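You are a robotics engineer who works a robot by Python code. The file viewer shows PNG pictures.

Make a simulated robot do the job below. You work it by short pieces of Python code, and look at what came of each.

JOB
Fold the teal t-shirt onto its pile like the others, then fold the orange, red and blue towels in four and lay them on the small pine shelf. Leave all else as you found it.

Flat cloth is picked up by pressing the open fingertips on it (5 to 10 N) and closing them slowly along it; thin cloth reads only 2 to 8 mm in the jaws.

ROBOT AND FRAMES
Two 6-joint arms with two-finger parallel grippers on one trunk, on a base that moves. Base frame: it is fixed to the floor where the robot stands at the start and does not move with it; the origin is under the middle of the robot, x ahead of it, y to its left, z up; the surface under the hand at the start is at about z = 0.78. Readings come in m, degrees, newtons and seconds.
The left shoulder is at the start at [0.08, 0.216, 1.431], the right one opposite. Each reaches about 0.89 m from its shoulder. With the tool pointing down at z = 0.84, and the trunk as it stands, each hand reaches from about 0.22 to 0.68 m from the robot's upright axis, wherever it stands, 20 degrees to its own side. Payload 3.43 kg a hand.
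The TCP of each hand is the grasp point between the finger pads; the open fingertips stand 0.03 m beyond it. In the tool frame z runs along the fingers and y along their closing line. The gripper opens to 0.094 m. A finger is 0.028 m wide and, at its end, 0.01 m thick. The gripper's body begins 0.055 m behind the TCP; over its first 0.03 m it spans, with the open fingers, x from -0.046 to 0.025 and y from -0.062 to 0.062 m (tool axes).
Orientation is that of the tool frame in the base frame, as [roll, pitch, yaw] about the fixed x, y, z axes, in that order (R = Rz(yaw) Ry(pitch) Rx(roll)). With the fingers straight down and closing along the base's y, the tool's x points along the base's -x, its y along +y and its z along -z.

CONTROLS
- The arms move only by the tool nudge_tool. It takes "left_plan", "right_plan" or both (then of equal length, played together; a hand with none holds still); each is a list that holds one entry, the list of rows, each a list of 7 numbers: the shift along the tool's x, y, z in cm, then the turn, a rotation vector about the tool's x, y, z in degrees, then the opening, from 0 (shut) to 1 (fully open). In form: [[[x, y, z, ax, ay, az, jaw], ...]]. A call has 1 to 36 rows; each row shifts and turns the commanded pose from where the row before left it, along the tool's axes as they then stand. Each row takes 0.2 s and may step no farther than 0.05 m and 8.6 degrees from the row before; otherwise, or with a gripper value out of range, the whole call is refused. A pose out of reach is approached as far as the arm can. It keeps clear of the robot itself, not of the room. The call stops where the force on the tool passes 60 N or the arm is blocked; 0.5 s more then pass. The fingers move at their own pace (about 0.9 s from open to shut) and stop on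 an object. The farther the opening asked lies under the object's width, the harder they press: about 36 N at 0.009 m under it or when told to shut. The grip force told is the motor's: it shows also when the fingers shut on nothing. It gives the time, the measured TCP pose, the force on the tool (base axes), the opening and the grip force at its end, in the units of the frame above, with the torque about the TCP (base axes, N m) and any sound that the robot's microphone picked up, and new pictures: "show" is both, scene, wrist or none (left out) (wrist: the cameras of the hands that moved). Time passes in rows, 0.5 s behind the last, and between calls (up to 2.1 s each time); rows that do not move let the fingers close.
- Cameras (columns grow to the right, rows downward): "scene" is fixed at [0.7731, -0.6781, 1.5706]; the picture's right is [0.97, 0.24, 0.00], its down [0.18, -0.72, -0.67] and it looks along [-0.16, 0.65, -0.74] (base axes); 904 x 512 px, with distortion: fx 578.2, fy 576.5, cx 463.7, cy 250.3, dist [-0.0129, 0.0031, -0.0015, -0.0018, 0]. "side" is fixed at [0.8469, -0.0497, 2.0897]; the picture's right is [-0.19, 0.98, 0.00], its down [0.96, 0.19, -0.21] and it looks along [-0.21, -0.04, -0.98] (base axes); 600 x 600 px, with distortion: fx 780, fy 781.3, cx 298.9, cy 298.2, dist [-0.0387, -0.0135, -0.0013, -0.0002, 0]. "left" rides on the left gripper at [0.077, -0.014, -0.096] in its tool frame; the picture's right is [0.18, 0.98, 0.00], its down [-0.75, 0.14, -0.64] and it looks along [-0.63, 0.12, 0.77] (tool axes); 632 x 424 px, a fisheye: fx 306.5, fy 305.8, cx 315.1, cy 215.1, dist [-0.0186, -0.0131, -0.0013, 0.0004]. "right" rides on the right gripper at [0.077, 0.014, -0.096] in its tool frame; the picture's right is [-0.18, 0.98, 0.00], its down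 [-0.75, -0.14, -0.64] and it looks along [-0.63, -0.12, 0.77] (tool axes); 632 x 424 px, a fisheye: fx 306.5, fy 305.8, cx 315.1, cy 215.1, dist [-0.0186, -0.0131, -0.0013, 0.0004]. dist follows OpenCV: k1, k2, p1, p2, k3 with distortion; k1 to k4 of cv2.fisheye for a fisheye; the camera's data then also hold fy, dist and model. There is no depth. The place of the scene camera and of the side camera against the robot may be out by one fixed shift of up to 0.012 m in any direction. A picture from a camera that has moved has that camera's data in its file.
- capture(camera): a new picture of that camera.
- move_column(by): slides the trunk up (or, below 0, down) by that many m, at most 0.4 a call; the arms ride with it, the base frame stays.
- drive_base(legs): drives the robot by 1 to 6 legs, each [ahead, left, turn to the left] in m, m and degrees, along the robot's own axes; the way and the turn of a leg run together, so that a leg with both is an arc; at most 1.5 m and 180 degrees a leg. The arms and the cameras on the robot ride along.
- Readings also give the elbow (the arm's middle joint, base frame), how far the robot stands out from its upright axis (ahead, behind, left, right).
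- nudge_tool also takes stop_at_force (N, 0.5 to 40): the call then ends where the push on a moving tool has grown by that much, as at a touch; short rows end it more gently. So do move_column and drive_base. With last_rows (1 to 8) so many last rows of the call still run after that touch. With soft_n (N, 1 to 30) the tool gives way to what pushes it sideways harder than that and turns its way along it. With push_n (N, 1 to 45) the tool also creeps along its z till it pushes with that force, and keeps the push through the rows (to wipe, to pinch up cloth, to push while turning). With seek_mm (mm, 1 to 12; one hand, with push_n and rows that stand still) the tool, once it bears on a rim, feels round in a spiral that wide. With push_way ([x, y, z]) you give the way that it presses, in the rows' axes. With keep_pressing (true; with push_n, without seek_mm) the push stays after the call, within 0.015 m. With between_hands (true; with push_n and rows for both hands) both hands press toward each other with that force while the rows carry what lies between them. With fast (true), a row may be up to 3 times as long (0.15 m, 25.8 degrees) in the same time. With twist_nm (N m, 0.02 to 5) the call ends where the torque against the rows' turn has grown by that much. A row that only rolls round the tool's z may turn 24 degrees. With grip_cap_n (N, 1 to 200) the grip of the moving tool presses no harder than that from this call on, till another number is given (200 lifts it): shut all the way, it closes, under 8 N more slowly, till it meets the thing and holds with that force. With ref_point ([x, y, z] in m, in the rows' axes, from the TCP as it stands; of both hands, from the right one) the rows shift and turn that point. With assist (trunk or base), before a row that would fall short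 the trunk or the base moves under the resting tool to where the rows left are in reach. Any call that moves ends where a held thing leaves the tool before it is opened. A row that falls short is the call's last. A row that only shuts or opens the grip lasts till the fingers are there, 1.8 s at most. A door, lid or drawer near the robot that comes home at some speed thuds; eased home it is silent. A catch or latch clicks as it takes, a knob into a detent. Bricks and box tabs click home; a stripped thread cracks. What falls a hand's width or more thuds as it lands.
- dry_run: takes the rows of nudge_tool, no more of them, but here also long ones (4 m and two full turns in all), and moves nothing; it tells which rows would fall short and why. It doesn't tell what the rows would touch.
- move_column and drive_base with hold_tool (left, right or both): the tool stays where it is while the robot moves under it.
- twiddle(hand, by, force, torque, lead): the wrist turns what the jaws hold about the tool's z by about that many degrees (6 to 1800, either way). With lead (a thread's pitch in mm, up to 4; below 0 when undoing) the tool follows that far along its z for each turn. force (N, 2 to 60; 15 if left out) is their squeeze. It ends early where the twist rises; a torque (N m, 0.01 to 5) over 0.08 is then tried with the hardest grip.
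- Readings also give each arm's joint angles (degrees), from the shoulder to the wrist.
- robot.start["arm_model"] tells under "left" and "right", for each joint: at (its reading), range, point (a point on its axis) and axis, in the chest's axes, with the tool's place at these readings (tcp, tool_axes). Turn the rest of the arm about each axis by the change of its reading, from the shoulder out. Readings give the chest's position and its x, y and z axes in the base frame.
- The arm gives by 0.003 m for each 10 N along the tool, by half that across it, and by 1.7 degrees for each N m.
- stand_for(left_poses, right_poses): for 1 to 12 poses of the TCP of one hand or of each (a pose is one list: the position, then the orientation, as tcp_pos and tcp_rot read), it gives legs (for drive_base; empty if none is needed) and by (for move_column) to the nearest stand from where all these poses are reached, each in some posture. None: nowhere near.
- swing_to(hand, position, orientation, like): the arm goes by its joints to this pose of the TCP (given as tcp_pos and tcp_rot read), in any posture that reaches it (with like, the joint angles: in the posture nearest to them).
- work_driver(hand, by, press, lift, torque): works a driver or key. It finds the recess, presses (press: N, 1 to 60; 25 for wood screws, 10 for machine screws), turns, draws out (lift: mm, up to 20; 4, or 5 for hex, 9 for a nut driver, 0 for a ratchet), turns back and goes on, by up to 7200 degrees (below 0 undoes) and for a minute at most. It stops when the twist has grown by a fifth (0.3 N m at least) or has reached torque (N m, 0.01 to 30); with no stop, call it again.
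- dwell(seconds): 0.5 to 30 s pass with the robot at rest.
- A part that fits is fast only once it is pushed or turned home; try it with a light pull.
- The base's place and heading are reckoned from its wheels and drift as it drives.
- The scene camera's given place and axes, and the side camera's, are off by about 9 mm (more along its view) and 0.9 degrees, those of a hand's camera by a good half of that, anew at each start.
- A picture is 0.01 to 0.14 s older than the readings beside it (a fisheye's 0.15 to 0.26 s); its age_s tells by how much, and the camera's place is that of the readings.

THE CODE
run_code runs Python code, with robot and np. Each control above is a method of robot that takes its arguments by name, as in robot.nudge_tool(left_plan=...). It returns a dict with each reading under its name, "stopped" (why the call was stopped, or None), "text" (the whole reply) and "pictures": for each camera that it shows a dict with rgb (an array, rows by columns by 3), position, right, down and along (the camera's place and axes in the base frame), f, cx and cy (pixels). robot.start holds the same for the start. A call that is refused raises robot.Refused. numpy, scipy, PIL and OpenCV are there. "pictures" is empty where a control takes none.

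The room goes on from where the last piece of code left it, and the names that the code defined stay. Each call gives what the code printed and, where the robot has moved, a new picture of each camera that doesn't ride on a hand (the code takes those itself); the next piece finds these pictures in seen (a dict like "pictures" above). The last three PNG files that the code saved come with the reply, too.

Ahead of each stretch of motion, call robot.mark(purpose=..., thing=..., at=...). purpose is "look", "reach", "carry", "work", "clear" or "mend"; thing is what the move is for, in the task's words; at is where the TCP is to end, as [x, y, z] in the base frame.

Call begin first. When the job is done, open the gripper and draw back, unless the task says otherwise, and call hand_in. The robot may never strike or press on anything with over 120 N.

Request:
begin()

```text
The code runs in /workdir/runs/start0.
time: 0.0
left_tcp_pos: [0.5142, -0.0628, 0.9682]
left_tcp_rot: [179.9, -0.1, -180.0]
left_contact_force: [0.0, 0.0, 0.0]
left_moment: [0.0, 0.0, 0.0]
left_grip_width: 0.094
left_grip_force: 0.0
left_joint angles: [-32.7, 27.4, 0.0, 77.8, 0.0, -105.3, 32.6]
left_elbow: [0.248, 0.108, 1.126]
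right_tcp_pos: [0.4348, -0.478, 0.8917]
right_tcp_rot: [-180.0, 0.0, -179.9]
right_contact_force: [0.0, 0.0, 0.0]
right_moment: [0.0, 0.0, 0.0]
right_grip_width: 0.094
right_grip_force: 0.2
right_joint angles: [36.5, 13.7, 0.0, 84.7, 0.0, -98.4, -36.6]
right_elbow: [0.1779, -0.288, 1.087]
trunk travel left (down, up): [-0.762, 0.078]
robot x, y, heading: [-0.001, 0.0021, -0.1]
stands out: [0.57, 0.33, 0.31, 0.54]
chest position: [0.0003, -0.0002, 1.4305]
chest axes: [[1.0, 0.0, -0.0002], [0.0, 1.0, 0.0001], [0.0002, -0.0001, 1.0]]
at 0 s; pictures: scene, side
```

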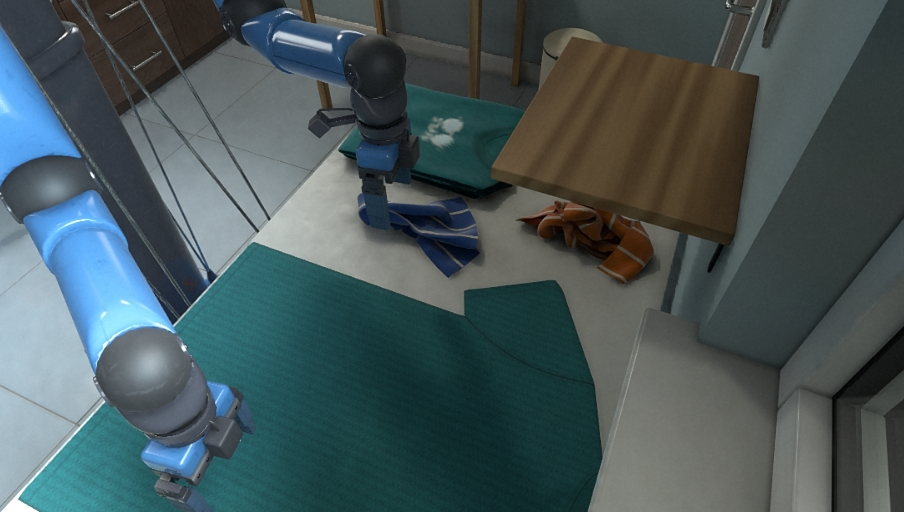

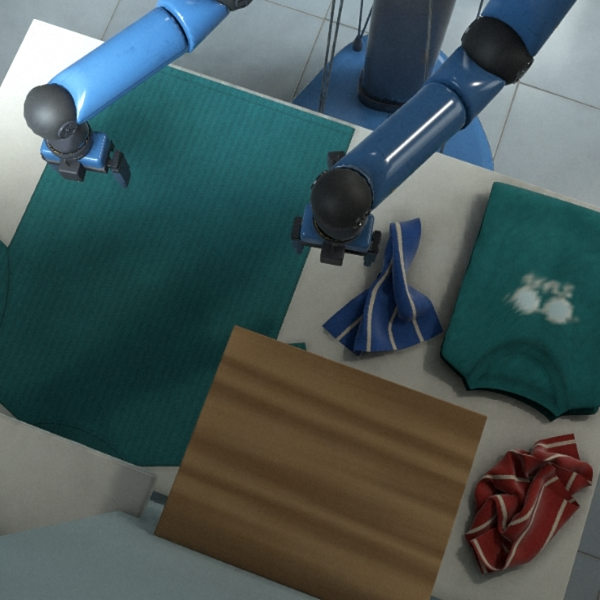

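```python
import numpy as np, cv2, json, os
from PIL import Image
print(robot.start.keys())
print({k:(v if k not in('pictures','text') else None) for k,v in robot.start.items()})
for c in ['scene','side','left','right']:
    r=robot.capture(camera=c)
    p=r['pictures'][c]
    print(c,{k:v for k,v in p.items() if k!='rgb'})
    globals()['p0_'+c]=p
Image.fromarray(p0_left['rgb']).resize((1264,848),Image.LANCZOS).save('l.png')
Image.fromarray(p0_right['rgb']).resize((1264,848),Image.LANCZOS).save('r.png')
Image.fromarray(p0_side['rgb']).resize((1200,1200),Image.LANCZOS).save('s.png')
```

```text
dict_keys(['stopped', 'text', 'time', 'left_tcp_pos', 'left_tcp_rot', 'left_contact_force', 'left_moment', 'left_grip_width', 'left_grip_force', 'left_joint angles', 'left_elbow', 'right_tcp_pos', 'right_tcp_rot', 'right_contact_force', 'right_moment', 'right_grip_width', 'right_grip_force', 'right_joint angles', 'right_elbow', 'trunk travel left (down, up)', 'robot x, y, heading', 'stands out', 'chest position', 'chest axes', 'pictures', 'arm_model'])
{'stopped': None, 'text': None, 'time': 0.0, 'left_tcp_pos': [0.5142, -0.0628, 0.9682], 'left_tcp_rot': [179.9, -0.1, -180.0], 'left_contact_force': [0.0, 0.0, 0.0], 'left_moment': [0.0, 0.0, 0.0], 'left_grip_width': 0.094, 'left_grip_force': 0.0, 'left_joint angles': [-32.7, 27.4, 0.0, 77.8, 0.0, -105.3, 32.6], 'left_elbow': [0.248, 0.108, 1.126], 'right_tcp_pos': [0.4348, -0.478, 0.8917], 'right_tcp_rot': [-180.0, 0.0, -179.9], 'right_contact_force': [0.0, 0.0, 0.0], 'right_moment': [0.0, 0.0, 0.0], 'right_grip_width': 0.094, 'right_grip_force': 0.2, 'right_joint angles': [36.5, 13.7, 0.0, 84.7, 0.0, -98.4, -36.6], 'right_elbow': [0.1779, -0.288, 1.087], 'trunk travel left (down, up)': [-0.762, 0.078], 'robot x, y, heading': [-0.001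, 0.0021, -0.1], 'stands out': [0.57, 0.33, 0.31, 0.54], 'chest position': [0.0003, -0.0002, 1.4305], 'chest axes': [[1.0, 0.0, -0.0002], [0.0, 1.0, 0.0001], [0.0002, -0.0001, 1.0]], 'pictures': None, 'arm_model': {'left': {'at': [-32.68, 27.42, 0.0, 77.76, -0.03, -105.28, 32.64], 'range': [[-107.0, 107.0], [-66.0, 124.0], [0.0, 0.0], [2.0, 147.0], [-164.0, 164.0], [-115.0, 115.0], [-172.0, 172.0]], 'point': [[0.0797, 0.2158, 0.1021], [0.0797, 0.2158, 0.0002], [0.1218, 0.1887, -0.0963], [0.2479, 0.1079, -0.3044], [0.3386, 0.0497, -0.3135], [0.514, -0.0628, -0.2569], [0.5139, -0.0627, -0.3269]], 'axis': [[-0.0002, 0.0001, 1.0], [-0.54, -0.8417, 0.0], [0.0, 0.0, 0.0], [-0.54, -0.8417, 0.0], [-0.8122, 0.5211, -0.2622], [-0.5398, -0.8418, -0.0006], [0.0009, -0.0013, 1.0]], 'slides': [False, False, False, False, False, False, False], 'tcp': [0.5138, -0.0626, -0.4619], 'tool_axes': [[-1.0, 0.0006, 0.0009], [0.0006, 1.0, 0.0013], [-0.0009, 0.0013, -1.0]]}, 'right': {'at': [36.5, 13.66, 0.0, 84.73, 0.01, -98.43, -36.58], 'range': [[-107.0, 107.0], [-66.0, 124.0], [0.0, 0.0], [2.0, 147.0], [-164.0, 164.0], [-115.0, 115.0], [-172.0, 172.0]], 'point': [[0.0797, -0.2155, 0.1021], [0.0797, -0.2155, 0.0003], [0.1003, -0.2308, -0.1054], [0.1775, -0.2878, -0.3432], [0.2626, -0.3508, -0.3649], [0.4344, -0.4779, -0.3333], [0.4344, -0.4779, -0.4033]], 'axis': [[0.0002, -0.0001, -1.0], [-0.5948, -0.8039, 0.0], [0.0, 0.0, 0.0], [-0.5948, -0.8039, 0.0], [0.7952, -0.5884, 0.1463], [-0.5948, -0.8039, -0.0003], [-0.0001, 0.0004, -1.0]], 'slides': [False, False, False, False, False, False, False], 'tcp': [0.4344, -0.4778, -0.5383], 'tool_axes': [[-1.0, -0.0015, 0.0001], [-0.0015, 1.0, 0.0004], [-0.0001, 0.0004, -1.0]]}}}
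scene {'position': array([ 0.7731, -0.6781,  1.5706]), 'right': array([0.9709, 0.2395, 0.    ]), 'down': array([ 0.1782, -0.7223, -0.6682]), 'along': array([-0.1601,  0.6488, -0.744 ]), 'f': 578.2, 'cx': 463.7, 'cy': 250.3, 'fy': 576.5, 'dist': array([-0.0129,  0.0031, -0.0015, -0.0018,  0.    ]), 'model': 'radial', 'age_s': 0.043}
side {'position': array([ 0.8469, -0.0497,  2.0897]), 'right': array([-0.1934,  0.9811,  0.    ]), 'down': array([ 0.9582,  0.1889, -0.2147]), 'along': array([-0.2106, -0.0415, -0.9767]), 'f': 780.0, 'cx': 298.9, 'cy': 298.2, 'fy': 781.3, 'dist': array([-0.0387, -0.0135, -0.0013, -0.0002,  0.    ]), 'model': 'radial', 'age_s': 0.02}
left {'position': array([ 0.4383, -0.0771,  1.0643]), 'right': array([-0.1822,  0.9832,  0.0023]), 'down': array([0.7551, 0.1384, 0.6409]), 'along': array([ 0.6299,  0.1185, -0.7677]), 'f': 306.5, 'cx': 315.1, 'cy': 215.1, 'fy': 305.8, 'dist': array([-0.0186, -0.0131, -0.0013,  0.0004]), 'model': 'fisheye', 'age_s': 0.199}
right {'position': array([ 0.3564, -0.4634,  0.9877]), 'right': array([0.184 , 0.983 , 0.0011]), 'down': array([ 0.7542, -0.1418,  0.6411]), 'along': array([ 0.6303, -0.1171, -0.7675]), 'f': 306.5, 'cx': 315.1, 'cy': 215.1, 'fy': 305.8, 'dist': array([-0.0186, -0.0131, -0.0013,  0.0004]), 'model': 'fisheye', 'age_s': 0.195}
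at 0 s; pictures: l.png, r.png, s.png
```

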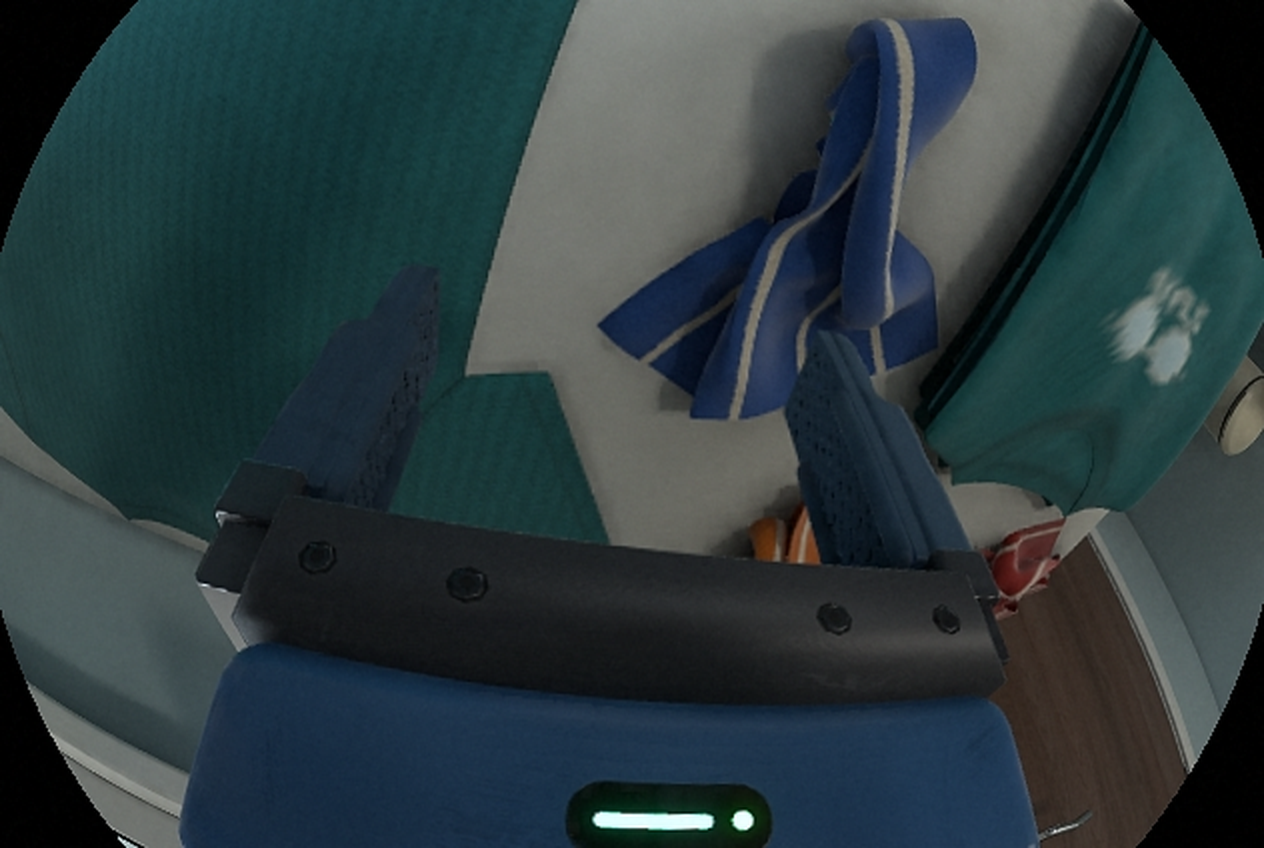

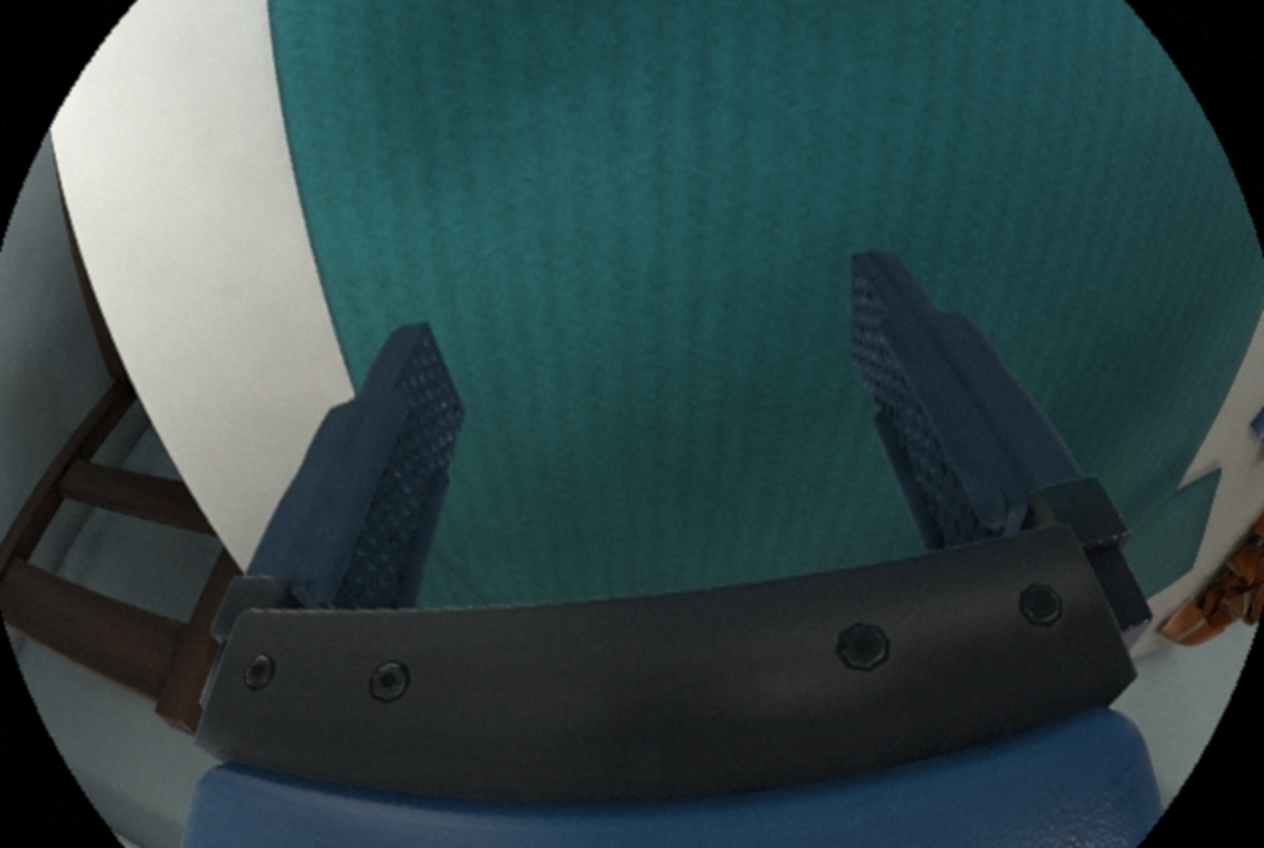

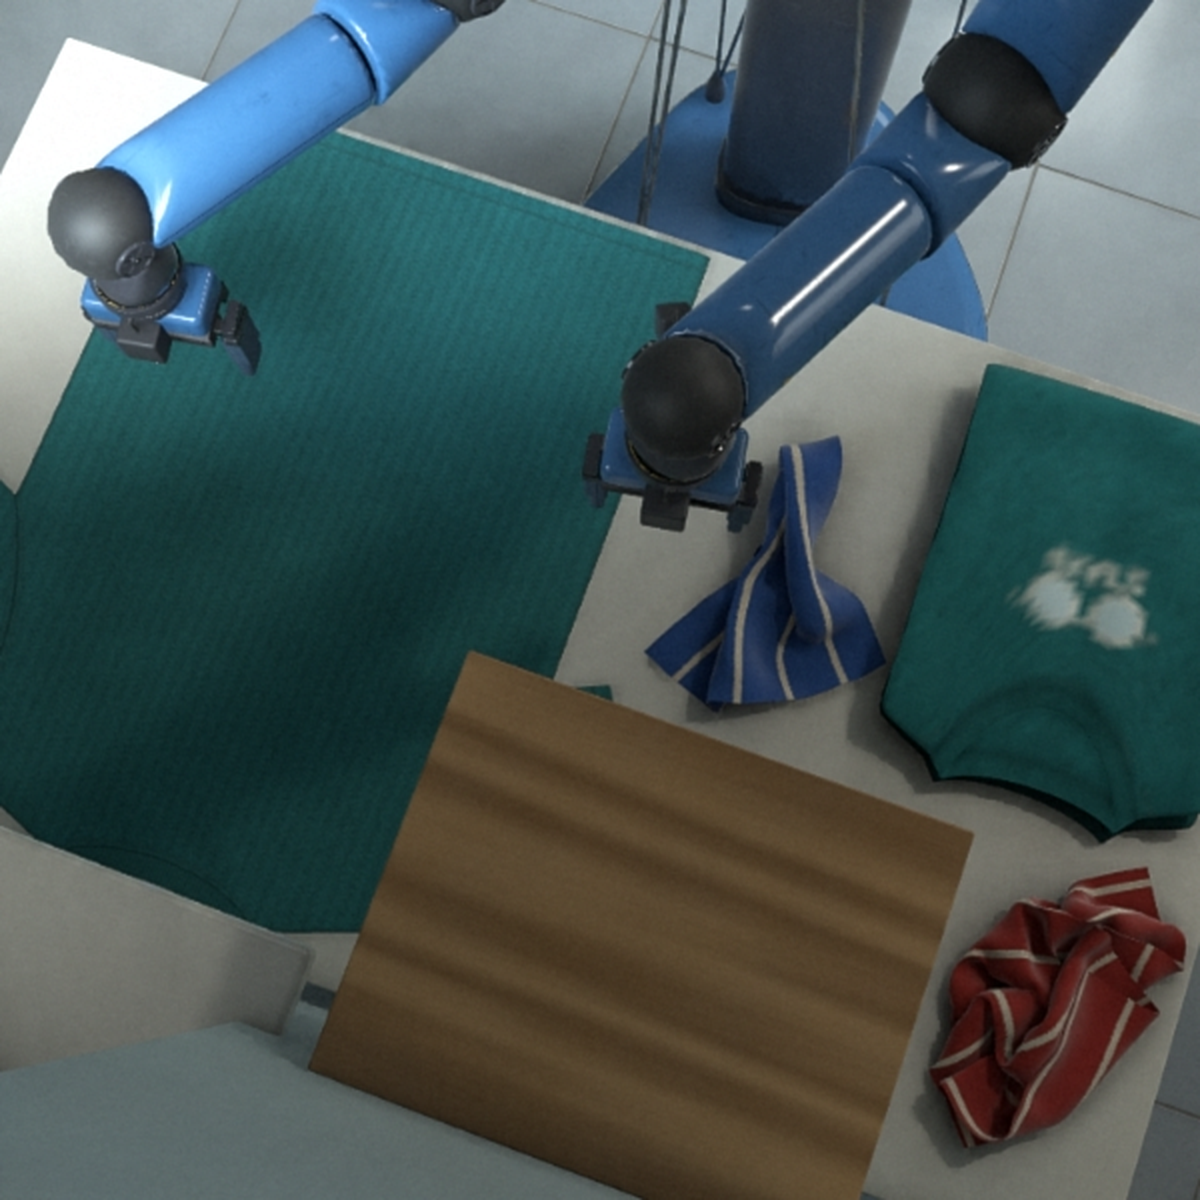

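```python
from scipy.spatial.transform import Rotation as Rot
from PIL import ImageDraw
def camR(p):
    return np.array([p['right'],p['down'],p['along']],float)
def proj(p,P):
    P=np.asarray(P,float); sh=P.shape[:-1]
    X=(P.reshape(-1,3)-np.asarray(p['position']))@camR(p).T
    d=np.asarray(p['dist'],float)
    if p['model']=='fisheye':
        r=np.hypot(X[:,0],X[:,1]); th=np.arctan2(r,X[:,2])
        thd=th*(1+d[0]*th**2+d[1]*th**4+d[2]*th**6+d[3]*th**8)
        s=thd/np.maximum(r,1e-9); x=X[:,0]*s; y=X[:,1]*s
        bad=th>1.45
    else:
        z=np.where(X[:,2]>1e-3,X[:,2],1e-3)
        a=X[:,0]/z;b=X[:,1]/z;r2=a*a+b*b
        k=1+d[0]*r2+d[1]*r2**2+d[4]*r2**3
        x=a*k+2*d[2]*a*b+d[3]*(r2+2*a*a); y=b*k+d[2]*(r2+2*b*b)+2*d[3]*a*b
        bad=(r2>1.6)|(X[:,2]<1e-3)
    uv=np.stack([p['f']*x+p['cx'],p['fy']*y+p['cy']],-1)
    uv[bad]=-1000
    return uv.reshape(sh+(2,))
def ray(p,uv):
    K=np.array([[p['f'],0,p['cx']],[0,p['fy'],p['cy']],[0,0,1.]])
    d=np.asarray(p['dist'],float)
    if p['model']=='fisheye':
        x=(uv[0]-p['cx'])/p['f'];y=(uv[1]-p['cy'])/p['fy'];thd=np.hypot(x,y);th=thd
        for i in range(30):
            th=thd/(1+d[0]*th**2+d[1]*th**4+d[2]*th**6+d[3]*th**8)
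        v=np.array([np.sin(th)*x/max(thd,1e-9),np.sin(th)*y/max(thd,1e-9),np.cos(th)])
    else:
        q=cv2.undistortPoints(np.array([[uv]],float),K,d)[0,0]
        v=np.array([q[0],q[1],1.]);v/=np.linalg.norm(v)
    return camR(p).T@v
def hit(p,uv,z=0.78):
    v=ray(p,uv);o=np.asarray(p['position']);return o+v*(z-o[2])/v[2]
def tri(obs):
    A=np.zeros((3,3));b=np.zeros(3)
    for p,uv in obs:
        v=ray(p,uv);M=np.eye(3)-np.outer(v,v);A+=M;b+=M@np.asarray(p['position'])
    X=np.linalg.solve(A,b)
    return X,[float(np.linalg.norm(np.cross(X-np.asarray(p['position']),ray(p,uv)))) for p,uv in obs]
def ortho(p,z=0.78,xr=(0.1,1.2),yr=(-0.9,0.6),s=900,grid=0.1,gain=1.0):
    # picture: up = +x, left = +y (as the robot sees it)
    H=int((xr[1]-xr[0])*s);W=int((yr[1]-yr[0])*s)
    xs=xr[1]-(np.arange(H)+.5)/s; ys=yr[1]-(np.arange(W)+.5)/s
    X,Y=np.meshgrid(xs,ys,indexing='ij')
    uv=proj(p,np.stack([X,Y,np.full_like(X,z)],-1)).astype(np.float32)
    im=cv2.remap(p['rgb'],uv[...,0],uv[...,1],cv2.INTER_CUBIC)
    im=np.clip(im.astype(float)*gain,0,255).astype(np.uint8)
    I=Image.fromarray(im);D=ImageDraw.Draw(I,'RGBA')
    if grid:
        for x in np.arange(np.ceil(xr[0]/grid-1e-6)*grid,xr[1],grid):
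            r=(xr[1]-x)*s;D.line([(0,r),(W,r)],fill=(255,255,0,70));D.text((2,r+1),'%.2f'%x,fill=(255,255,0,255))
        for y in np.arange(np.ceil(yr[0]/grid-1e-6)*grid,yr[1],grid):
            c=(yr[1]-y)*s;D.line([(c,0),(c,H)],fill=(255,255,0,70));D.text((c+2,2),'%.2f'%y,fill=(255,255,0,255))
    return I
ortho(p0_side,gain=1.3).save('a.png');ortho(p0_scene,gain=1.3).save('b.png')
Image.fromarray(p0_scene['rgb']).resize((1808,1024),Image.LANCZOS).save('c.png')
```

```text
at 0 s; pictures: a.png, b.png, c.png
```

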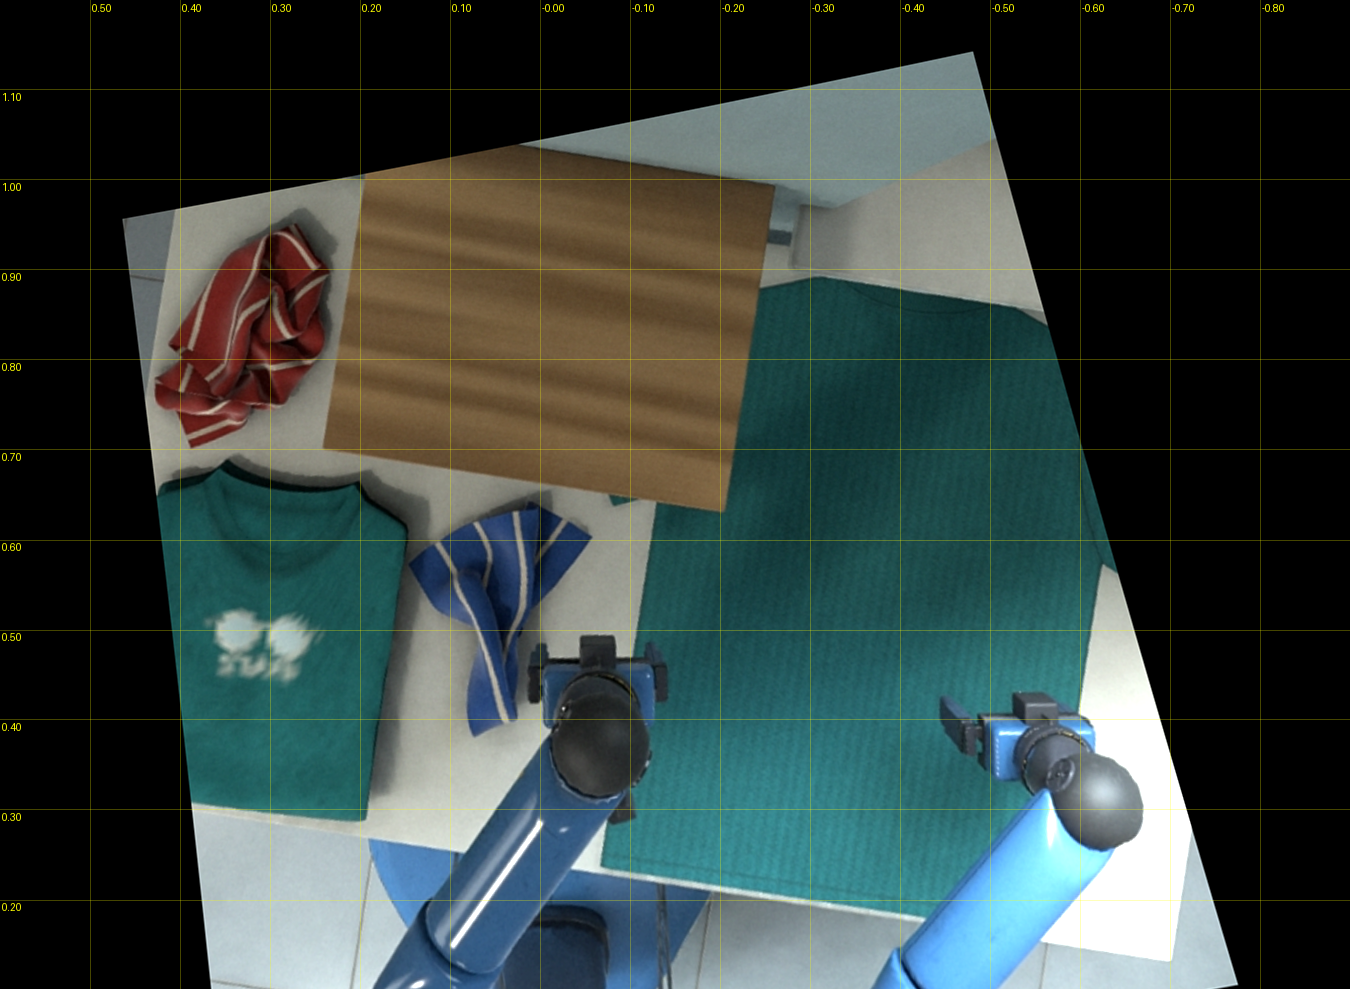

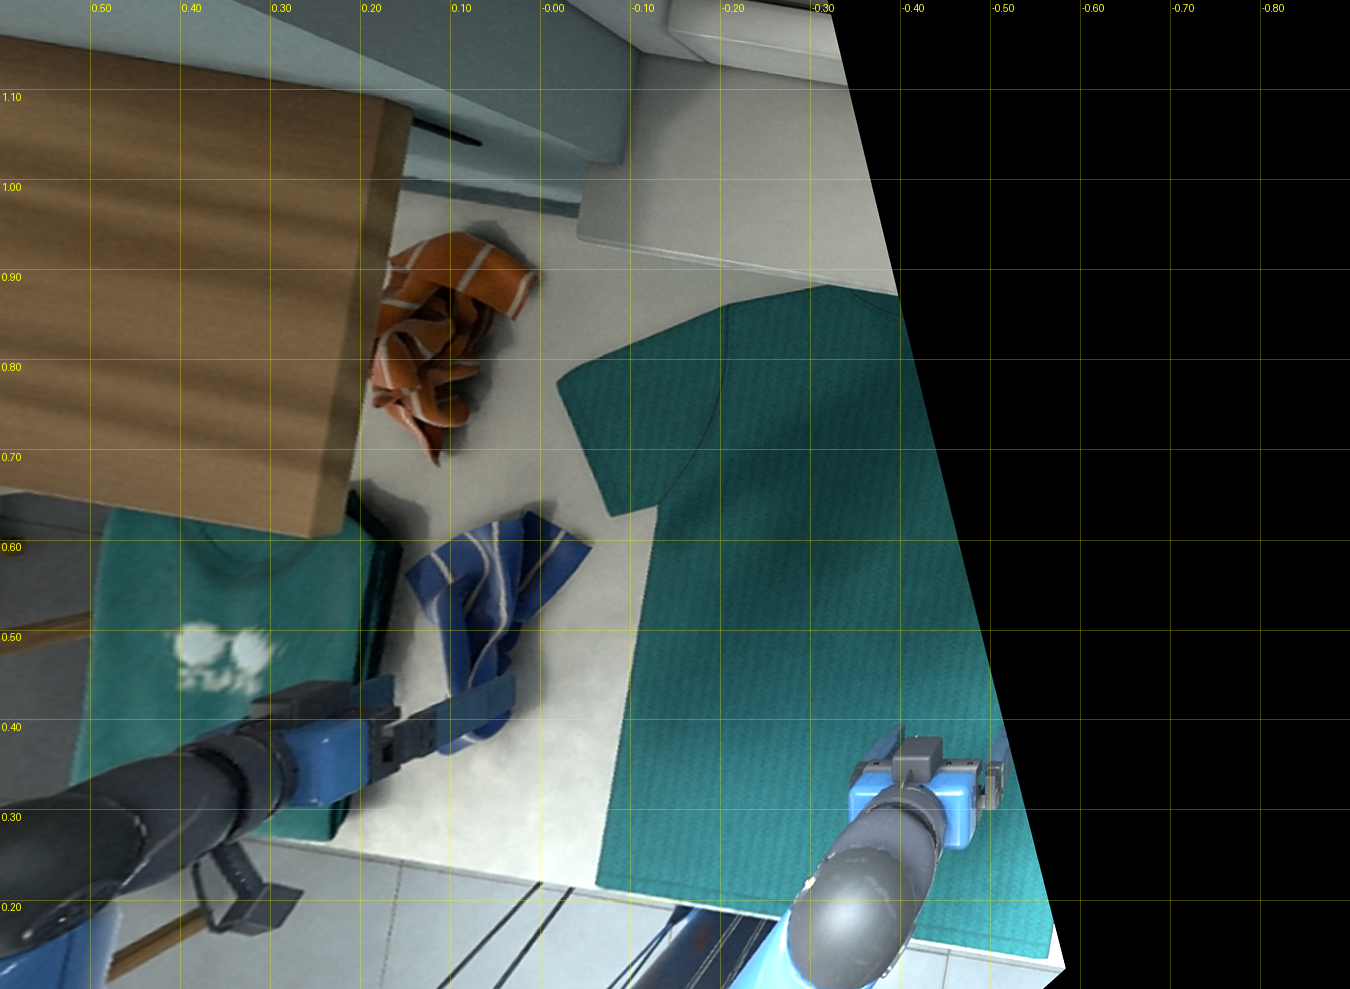

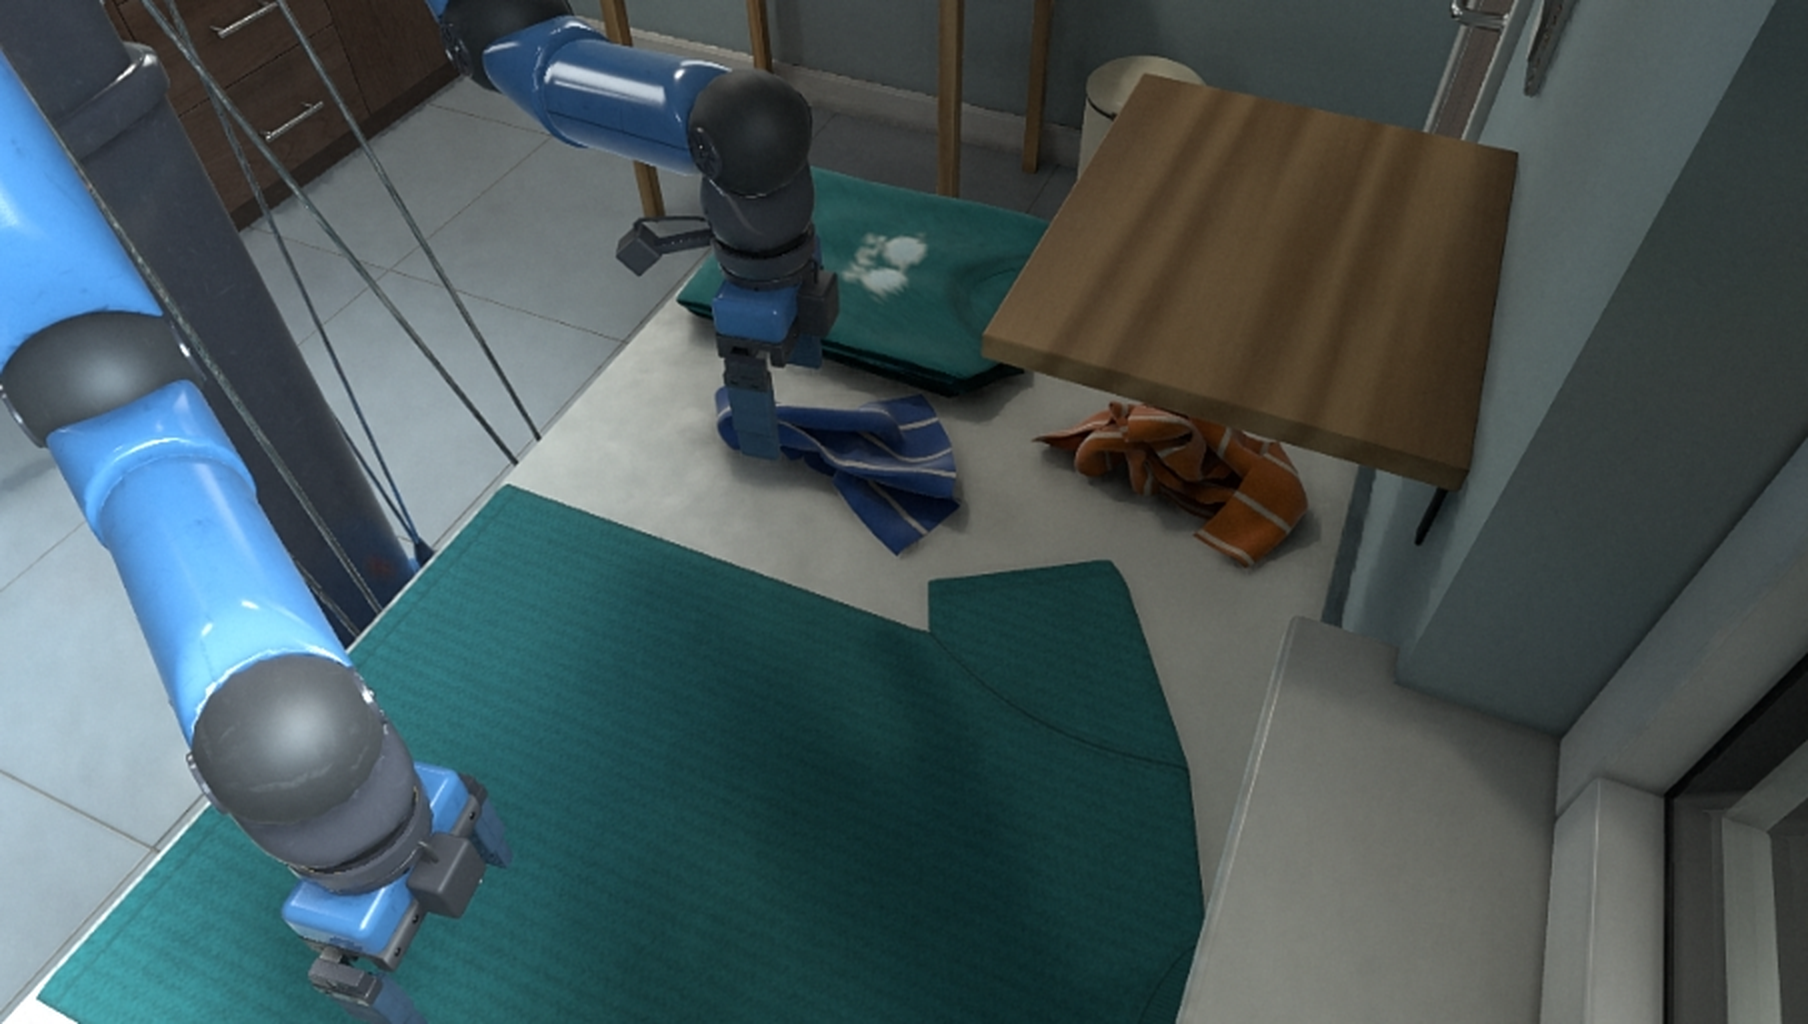

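```python
S,C,L,R_=p0_side,p0_scene,p0_left,p0_right
def T2(n,a,b): 
    X,e=tri([(S,a),(C,b)]);print(n,X.round(3),np.round(e,4));return X
T2('shelf FR',(235.2,325.3),(492,168))
T2('shelf FL',(486,416),(572,38))
T2('shelf BR',(154,535),(735,235))
T2('sill',(155.5,474),(648,309))
T2('hem L',(354.5,128.5),(253.5,242))
T2('blue corner',(322.5,326),(449.5,277))
T2('sleeve low',(304.5,343),(464.5,290))
T2('pile near R',(494,182),(339,150))
T2('pile shoulder',(440,354),(476,190))
T2('logo',(527,300),(442,140))
for n,uv in [('hemR',(19,499)),('hemL',(253.5,242)),('pit',(464.5,316)),('slv1',(464.5,290)),('slv2',(556,280)),('sh',(594,385)),('neck',(602,457))]:
    print(n,hit(C,uv).round(3))
for n,uv in [('tab corner',(34,19)),('pitR',(8,247)),('hemL',(354.5,128.5)),('neckR',(18,418)),('neckL',(138,466))]:
    print(n,hit(S,uv).round(3))
for n,uv in [('pit',(233,187.5)),('slv1',(275.5,186)),('blue',(299,163))]:
    print(n,hit(L,uv).round(3))
ortho(L,gain=1.4,xr=(0.2,1.0),yr=(-0.5,0.55),s=1200).save('a.png');ortho(R_,gain=1.2,xr=(0.1,0.9),yr=(-0.9,0.15),s=1200).save('b.png')
def crop(p,box,k=4,gain=1.5):
    a=p['rgb'][box[1]:box[3],box[0]:box[2]]
    a=np.clip(a.astype(float)*gain,0,255).astype(np.uint8)
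    return Image.fromarray(a).resize((a.shape[1]*k,a.shape[0]*k),Image.BICUBIC)
crop(S,(400,160,600,440),4,1.9).save('c.png')
```

```text
shelf FR [ 0.685 -0.162  1.131] [0.0049 0.0049]
shelf FL [0.738 0.162 1.135] [0.0028 0.0028]
shelf BR [ 0.954 -0.203  1.129] [0.0021 0.0021]
sill [ 0.889 -0.237  1.02 ] [0.0015 0.0015]
hem L [ 0.233 -0.069  0.788] [0.0077 0.0077]
blue corner [ 0.599 -0.057  0.779] [0.0051 0.0051]
sleeve low [ 0.633 -0.081  0.782] [0.0061 0.0061]
pile near R [0.299 0.188 0.817] [0.0057 0.0057]
pile shoulder [0.607 0.143 0.81 ] [0.0117 0.0117]
logo [0.496 0.272 0.817] [0.005 0.005]
hemR [ 0.137 -0.564  0.78 ]
hemL [ 0.218 -0.062  0.78 ]
pit [ 0.64  -0.132  0.78 ]
slv1 [ 0.627 -0.078  0.78 ]
slv2 [ 0.777 -0.018  0.78 ]
sh [ 0.862 -0.21   0.78 ]
neck [ 0.884 -0.32   0.78 ]
tab corner [ 0.134 -0.699  0.78 ]
pitR [ 0.573 -0.624  0.78 ]
hemL [ 0.237 -0.067  0.78 ]
neckR [ 0.857 -0.527  0.78 ]
neckL [ 0.893 -0.311  0.78 ]
pit [ 0.648 -0.134  0.78 ]
slv1 [ 0.637 -0.085  0.78 ]
blue [ 0.603 -0.063  0.78 ]
at 0 s; pictures: a.png, b.png, c.png
```

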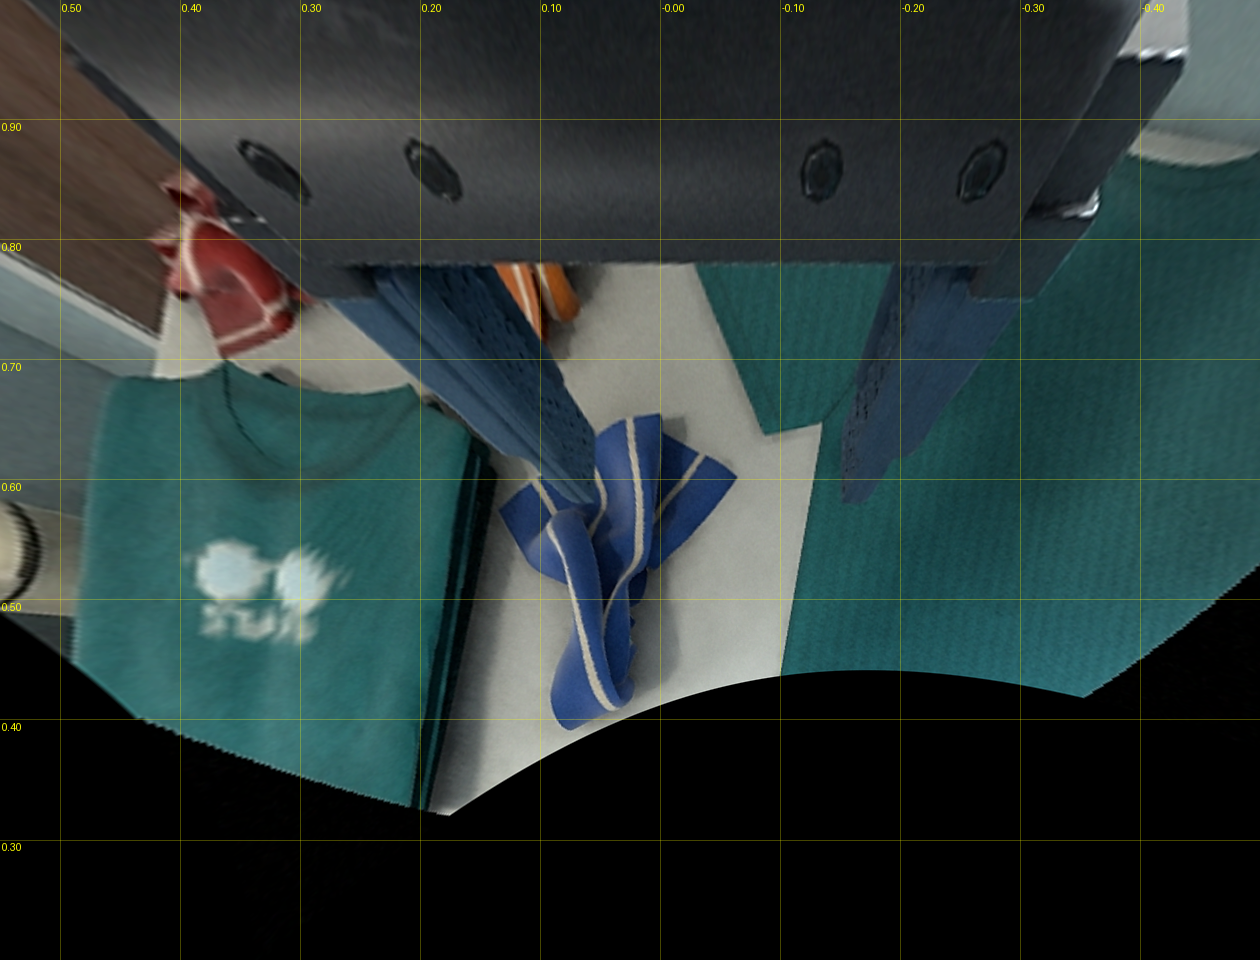

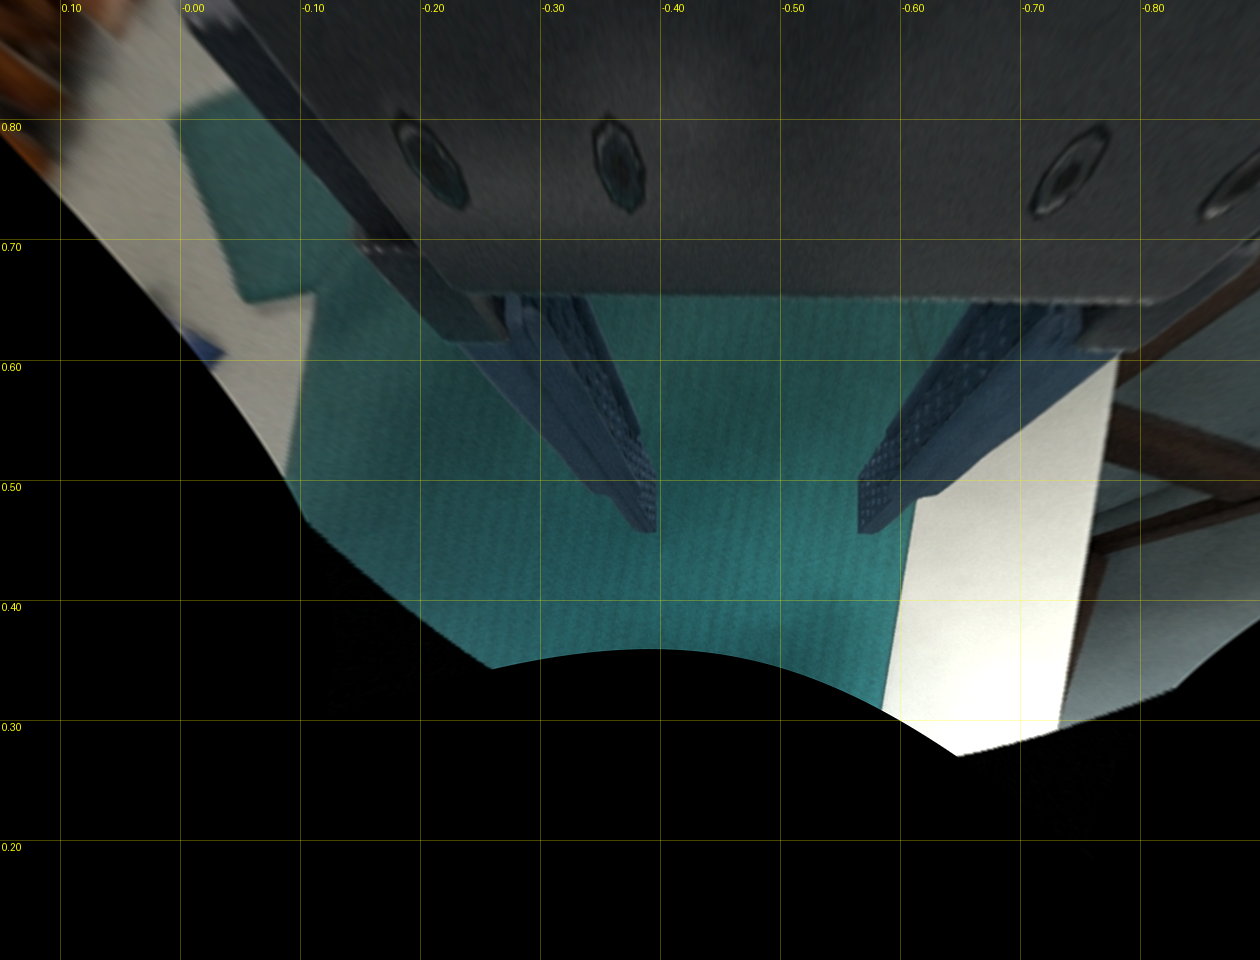

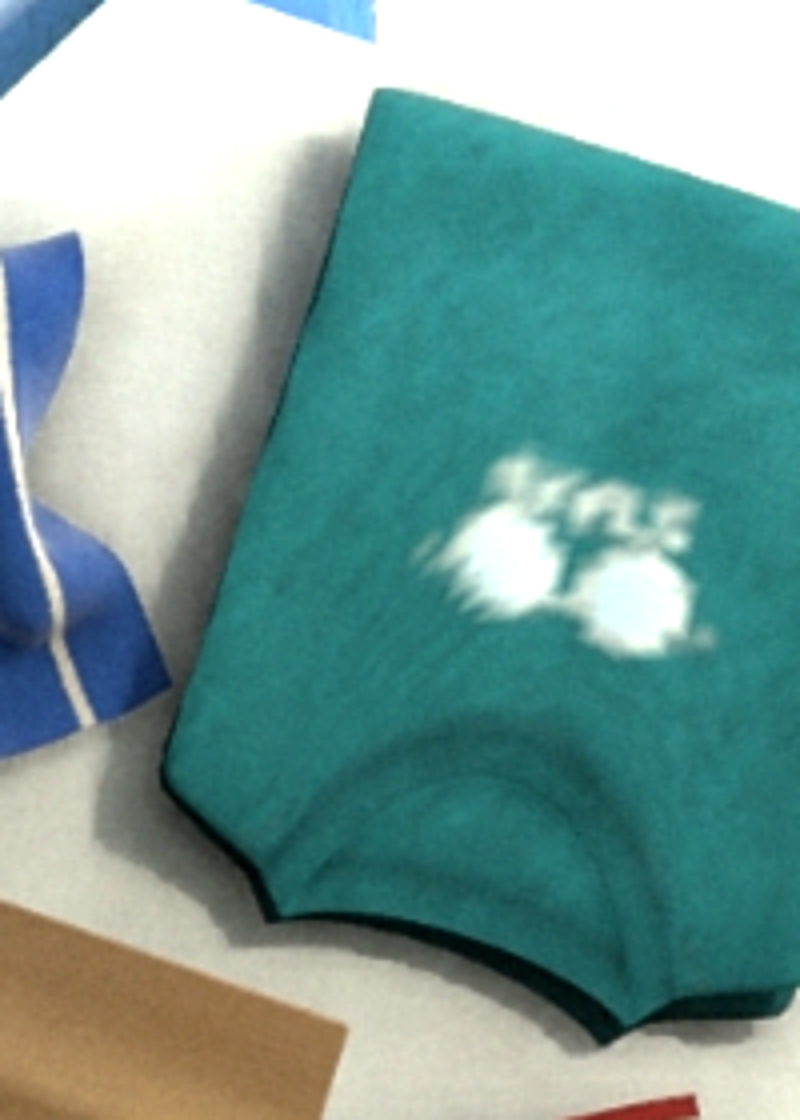

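```python
import time
TH=np.radians(-8.8)
RT=Rot.from_euler('z',TH).as_matrix()   # table axes (u,v,z) in base frame
def B(p): return np.asarray(p,float)@RT.T
def U(p): return np.asarray(p,float)@RT
def tcam(p):
    q=dict(p)
    for k in ['position','right','down','along']: q[k]=U(p[k])
    return q
St,Ct,Lt,Rt=[tcam(x) for x in (S,C,L,R_)]
for n,uv in [('hemR',(19,499)),('hemL',(253.5,242)),('pit',(464.5,316)),('slv1',(464.5,290)),('slv2',(556,280)),('sh',(594,385)),('neck',(602,457)),('blue',(449.5,277))]:
    print('C',n,hit(Ct,uv).round(3))
for n,uv in [('tab corner',(34,19)),('pitR',(8,247)),('hemL',(354.5,128.5)),('neckR',(18,418)),('neckL',(138,466)),('slv1',(304.5,343)),('blue',(322.5,326))]:
    print('S',n,hit(St,uv).round(3))
for n,uv in [('pit',(233,187.5)),('slv1',(275.5,186)),('blue',(299,163)),('edge',(288,0))]:
    print('L',n,hit(Lt,uv).round(3))
for n,uv in [('edgeR',(134,0)),('edgeR',(176,198)),('tab',(26,68)),('tab',(122,285))]:
    print('R',n,hit(Rt,uv).round(3))
ortho(St,z=0.815,gain=1.5,xr=(0.2,0.75),yr=(0.1,0.6),s=1800,grid=0.05).save('a.png')
ortho(Ct,z=0.815,gain=1.5,xr=(0.2,0.75),yr=(0.1,0.6),s=1800,grid=0.05).save('b.png')
ortho(St,z=0.78,gain=1.3,xr=(0.1,1.05),yr=(-0.75,0.6),s=1000).save('c.png')
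```

```text
C hemR [ 0.222 -0.537  0.78 ]
C hemL [ 0.225 -0.028  0.78 ]
C pit [ 0.652 -0.032  0.78 ]
C slv1 [0.631 0.018 0.78 ]
C slv2 [0.771 0.101 0.78 ]
C sh [ 0.884 -0.075  0.78 ]
C neck [ 0.922 -0.181  0.78 ]
C blue [0.595 0.035 0.78 ]
S tab corner [ 0.239 -0.67   0.78 ]
S pitR [ 0.662 -0.529  0.78 ]
S hemL [ 0.245 -0.03   0.78 ]
S neckR [ 0.927 -0.39   0.78 ]
S neckL [ 0.93 -0.17  0.78]
S slv1 [0.644 0.018 0.78 ]
S blue [0.606 0.037 0.78 ]
L pit [ 0.661 -0.033  0.78 ]
L slv1 [0.643 0.014 0.78 ]
L blue [0.606 0.03  0.78 ]
L edge [ 0.447 -0.032  0.78 ]
R edgeR [ 0.394 -0.53   0.78 ]
R edgeR [ 0.572 -0.534  0.78 ]
R tab [ 0.406 -0.677  0.78 ]
R tab [ 0.713 -0.678  0.78 ]
at 0 s; pictures: a.png, b.png, c.png
```

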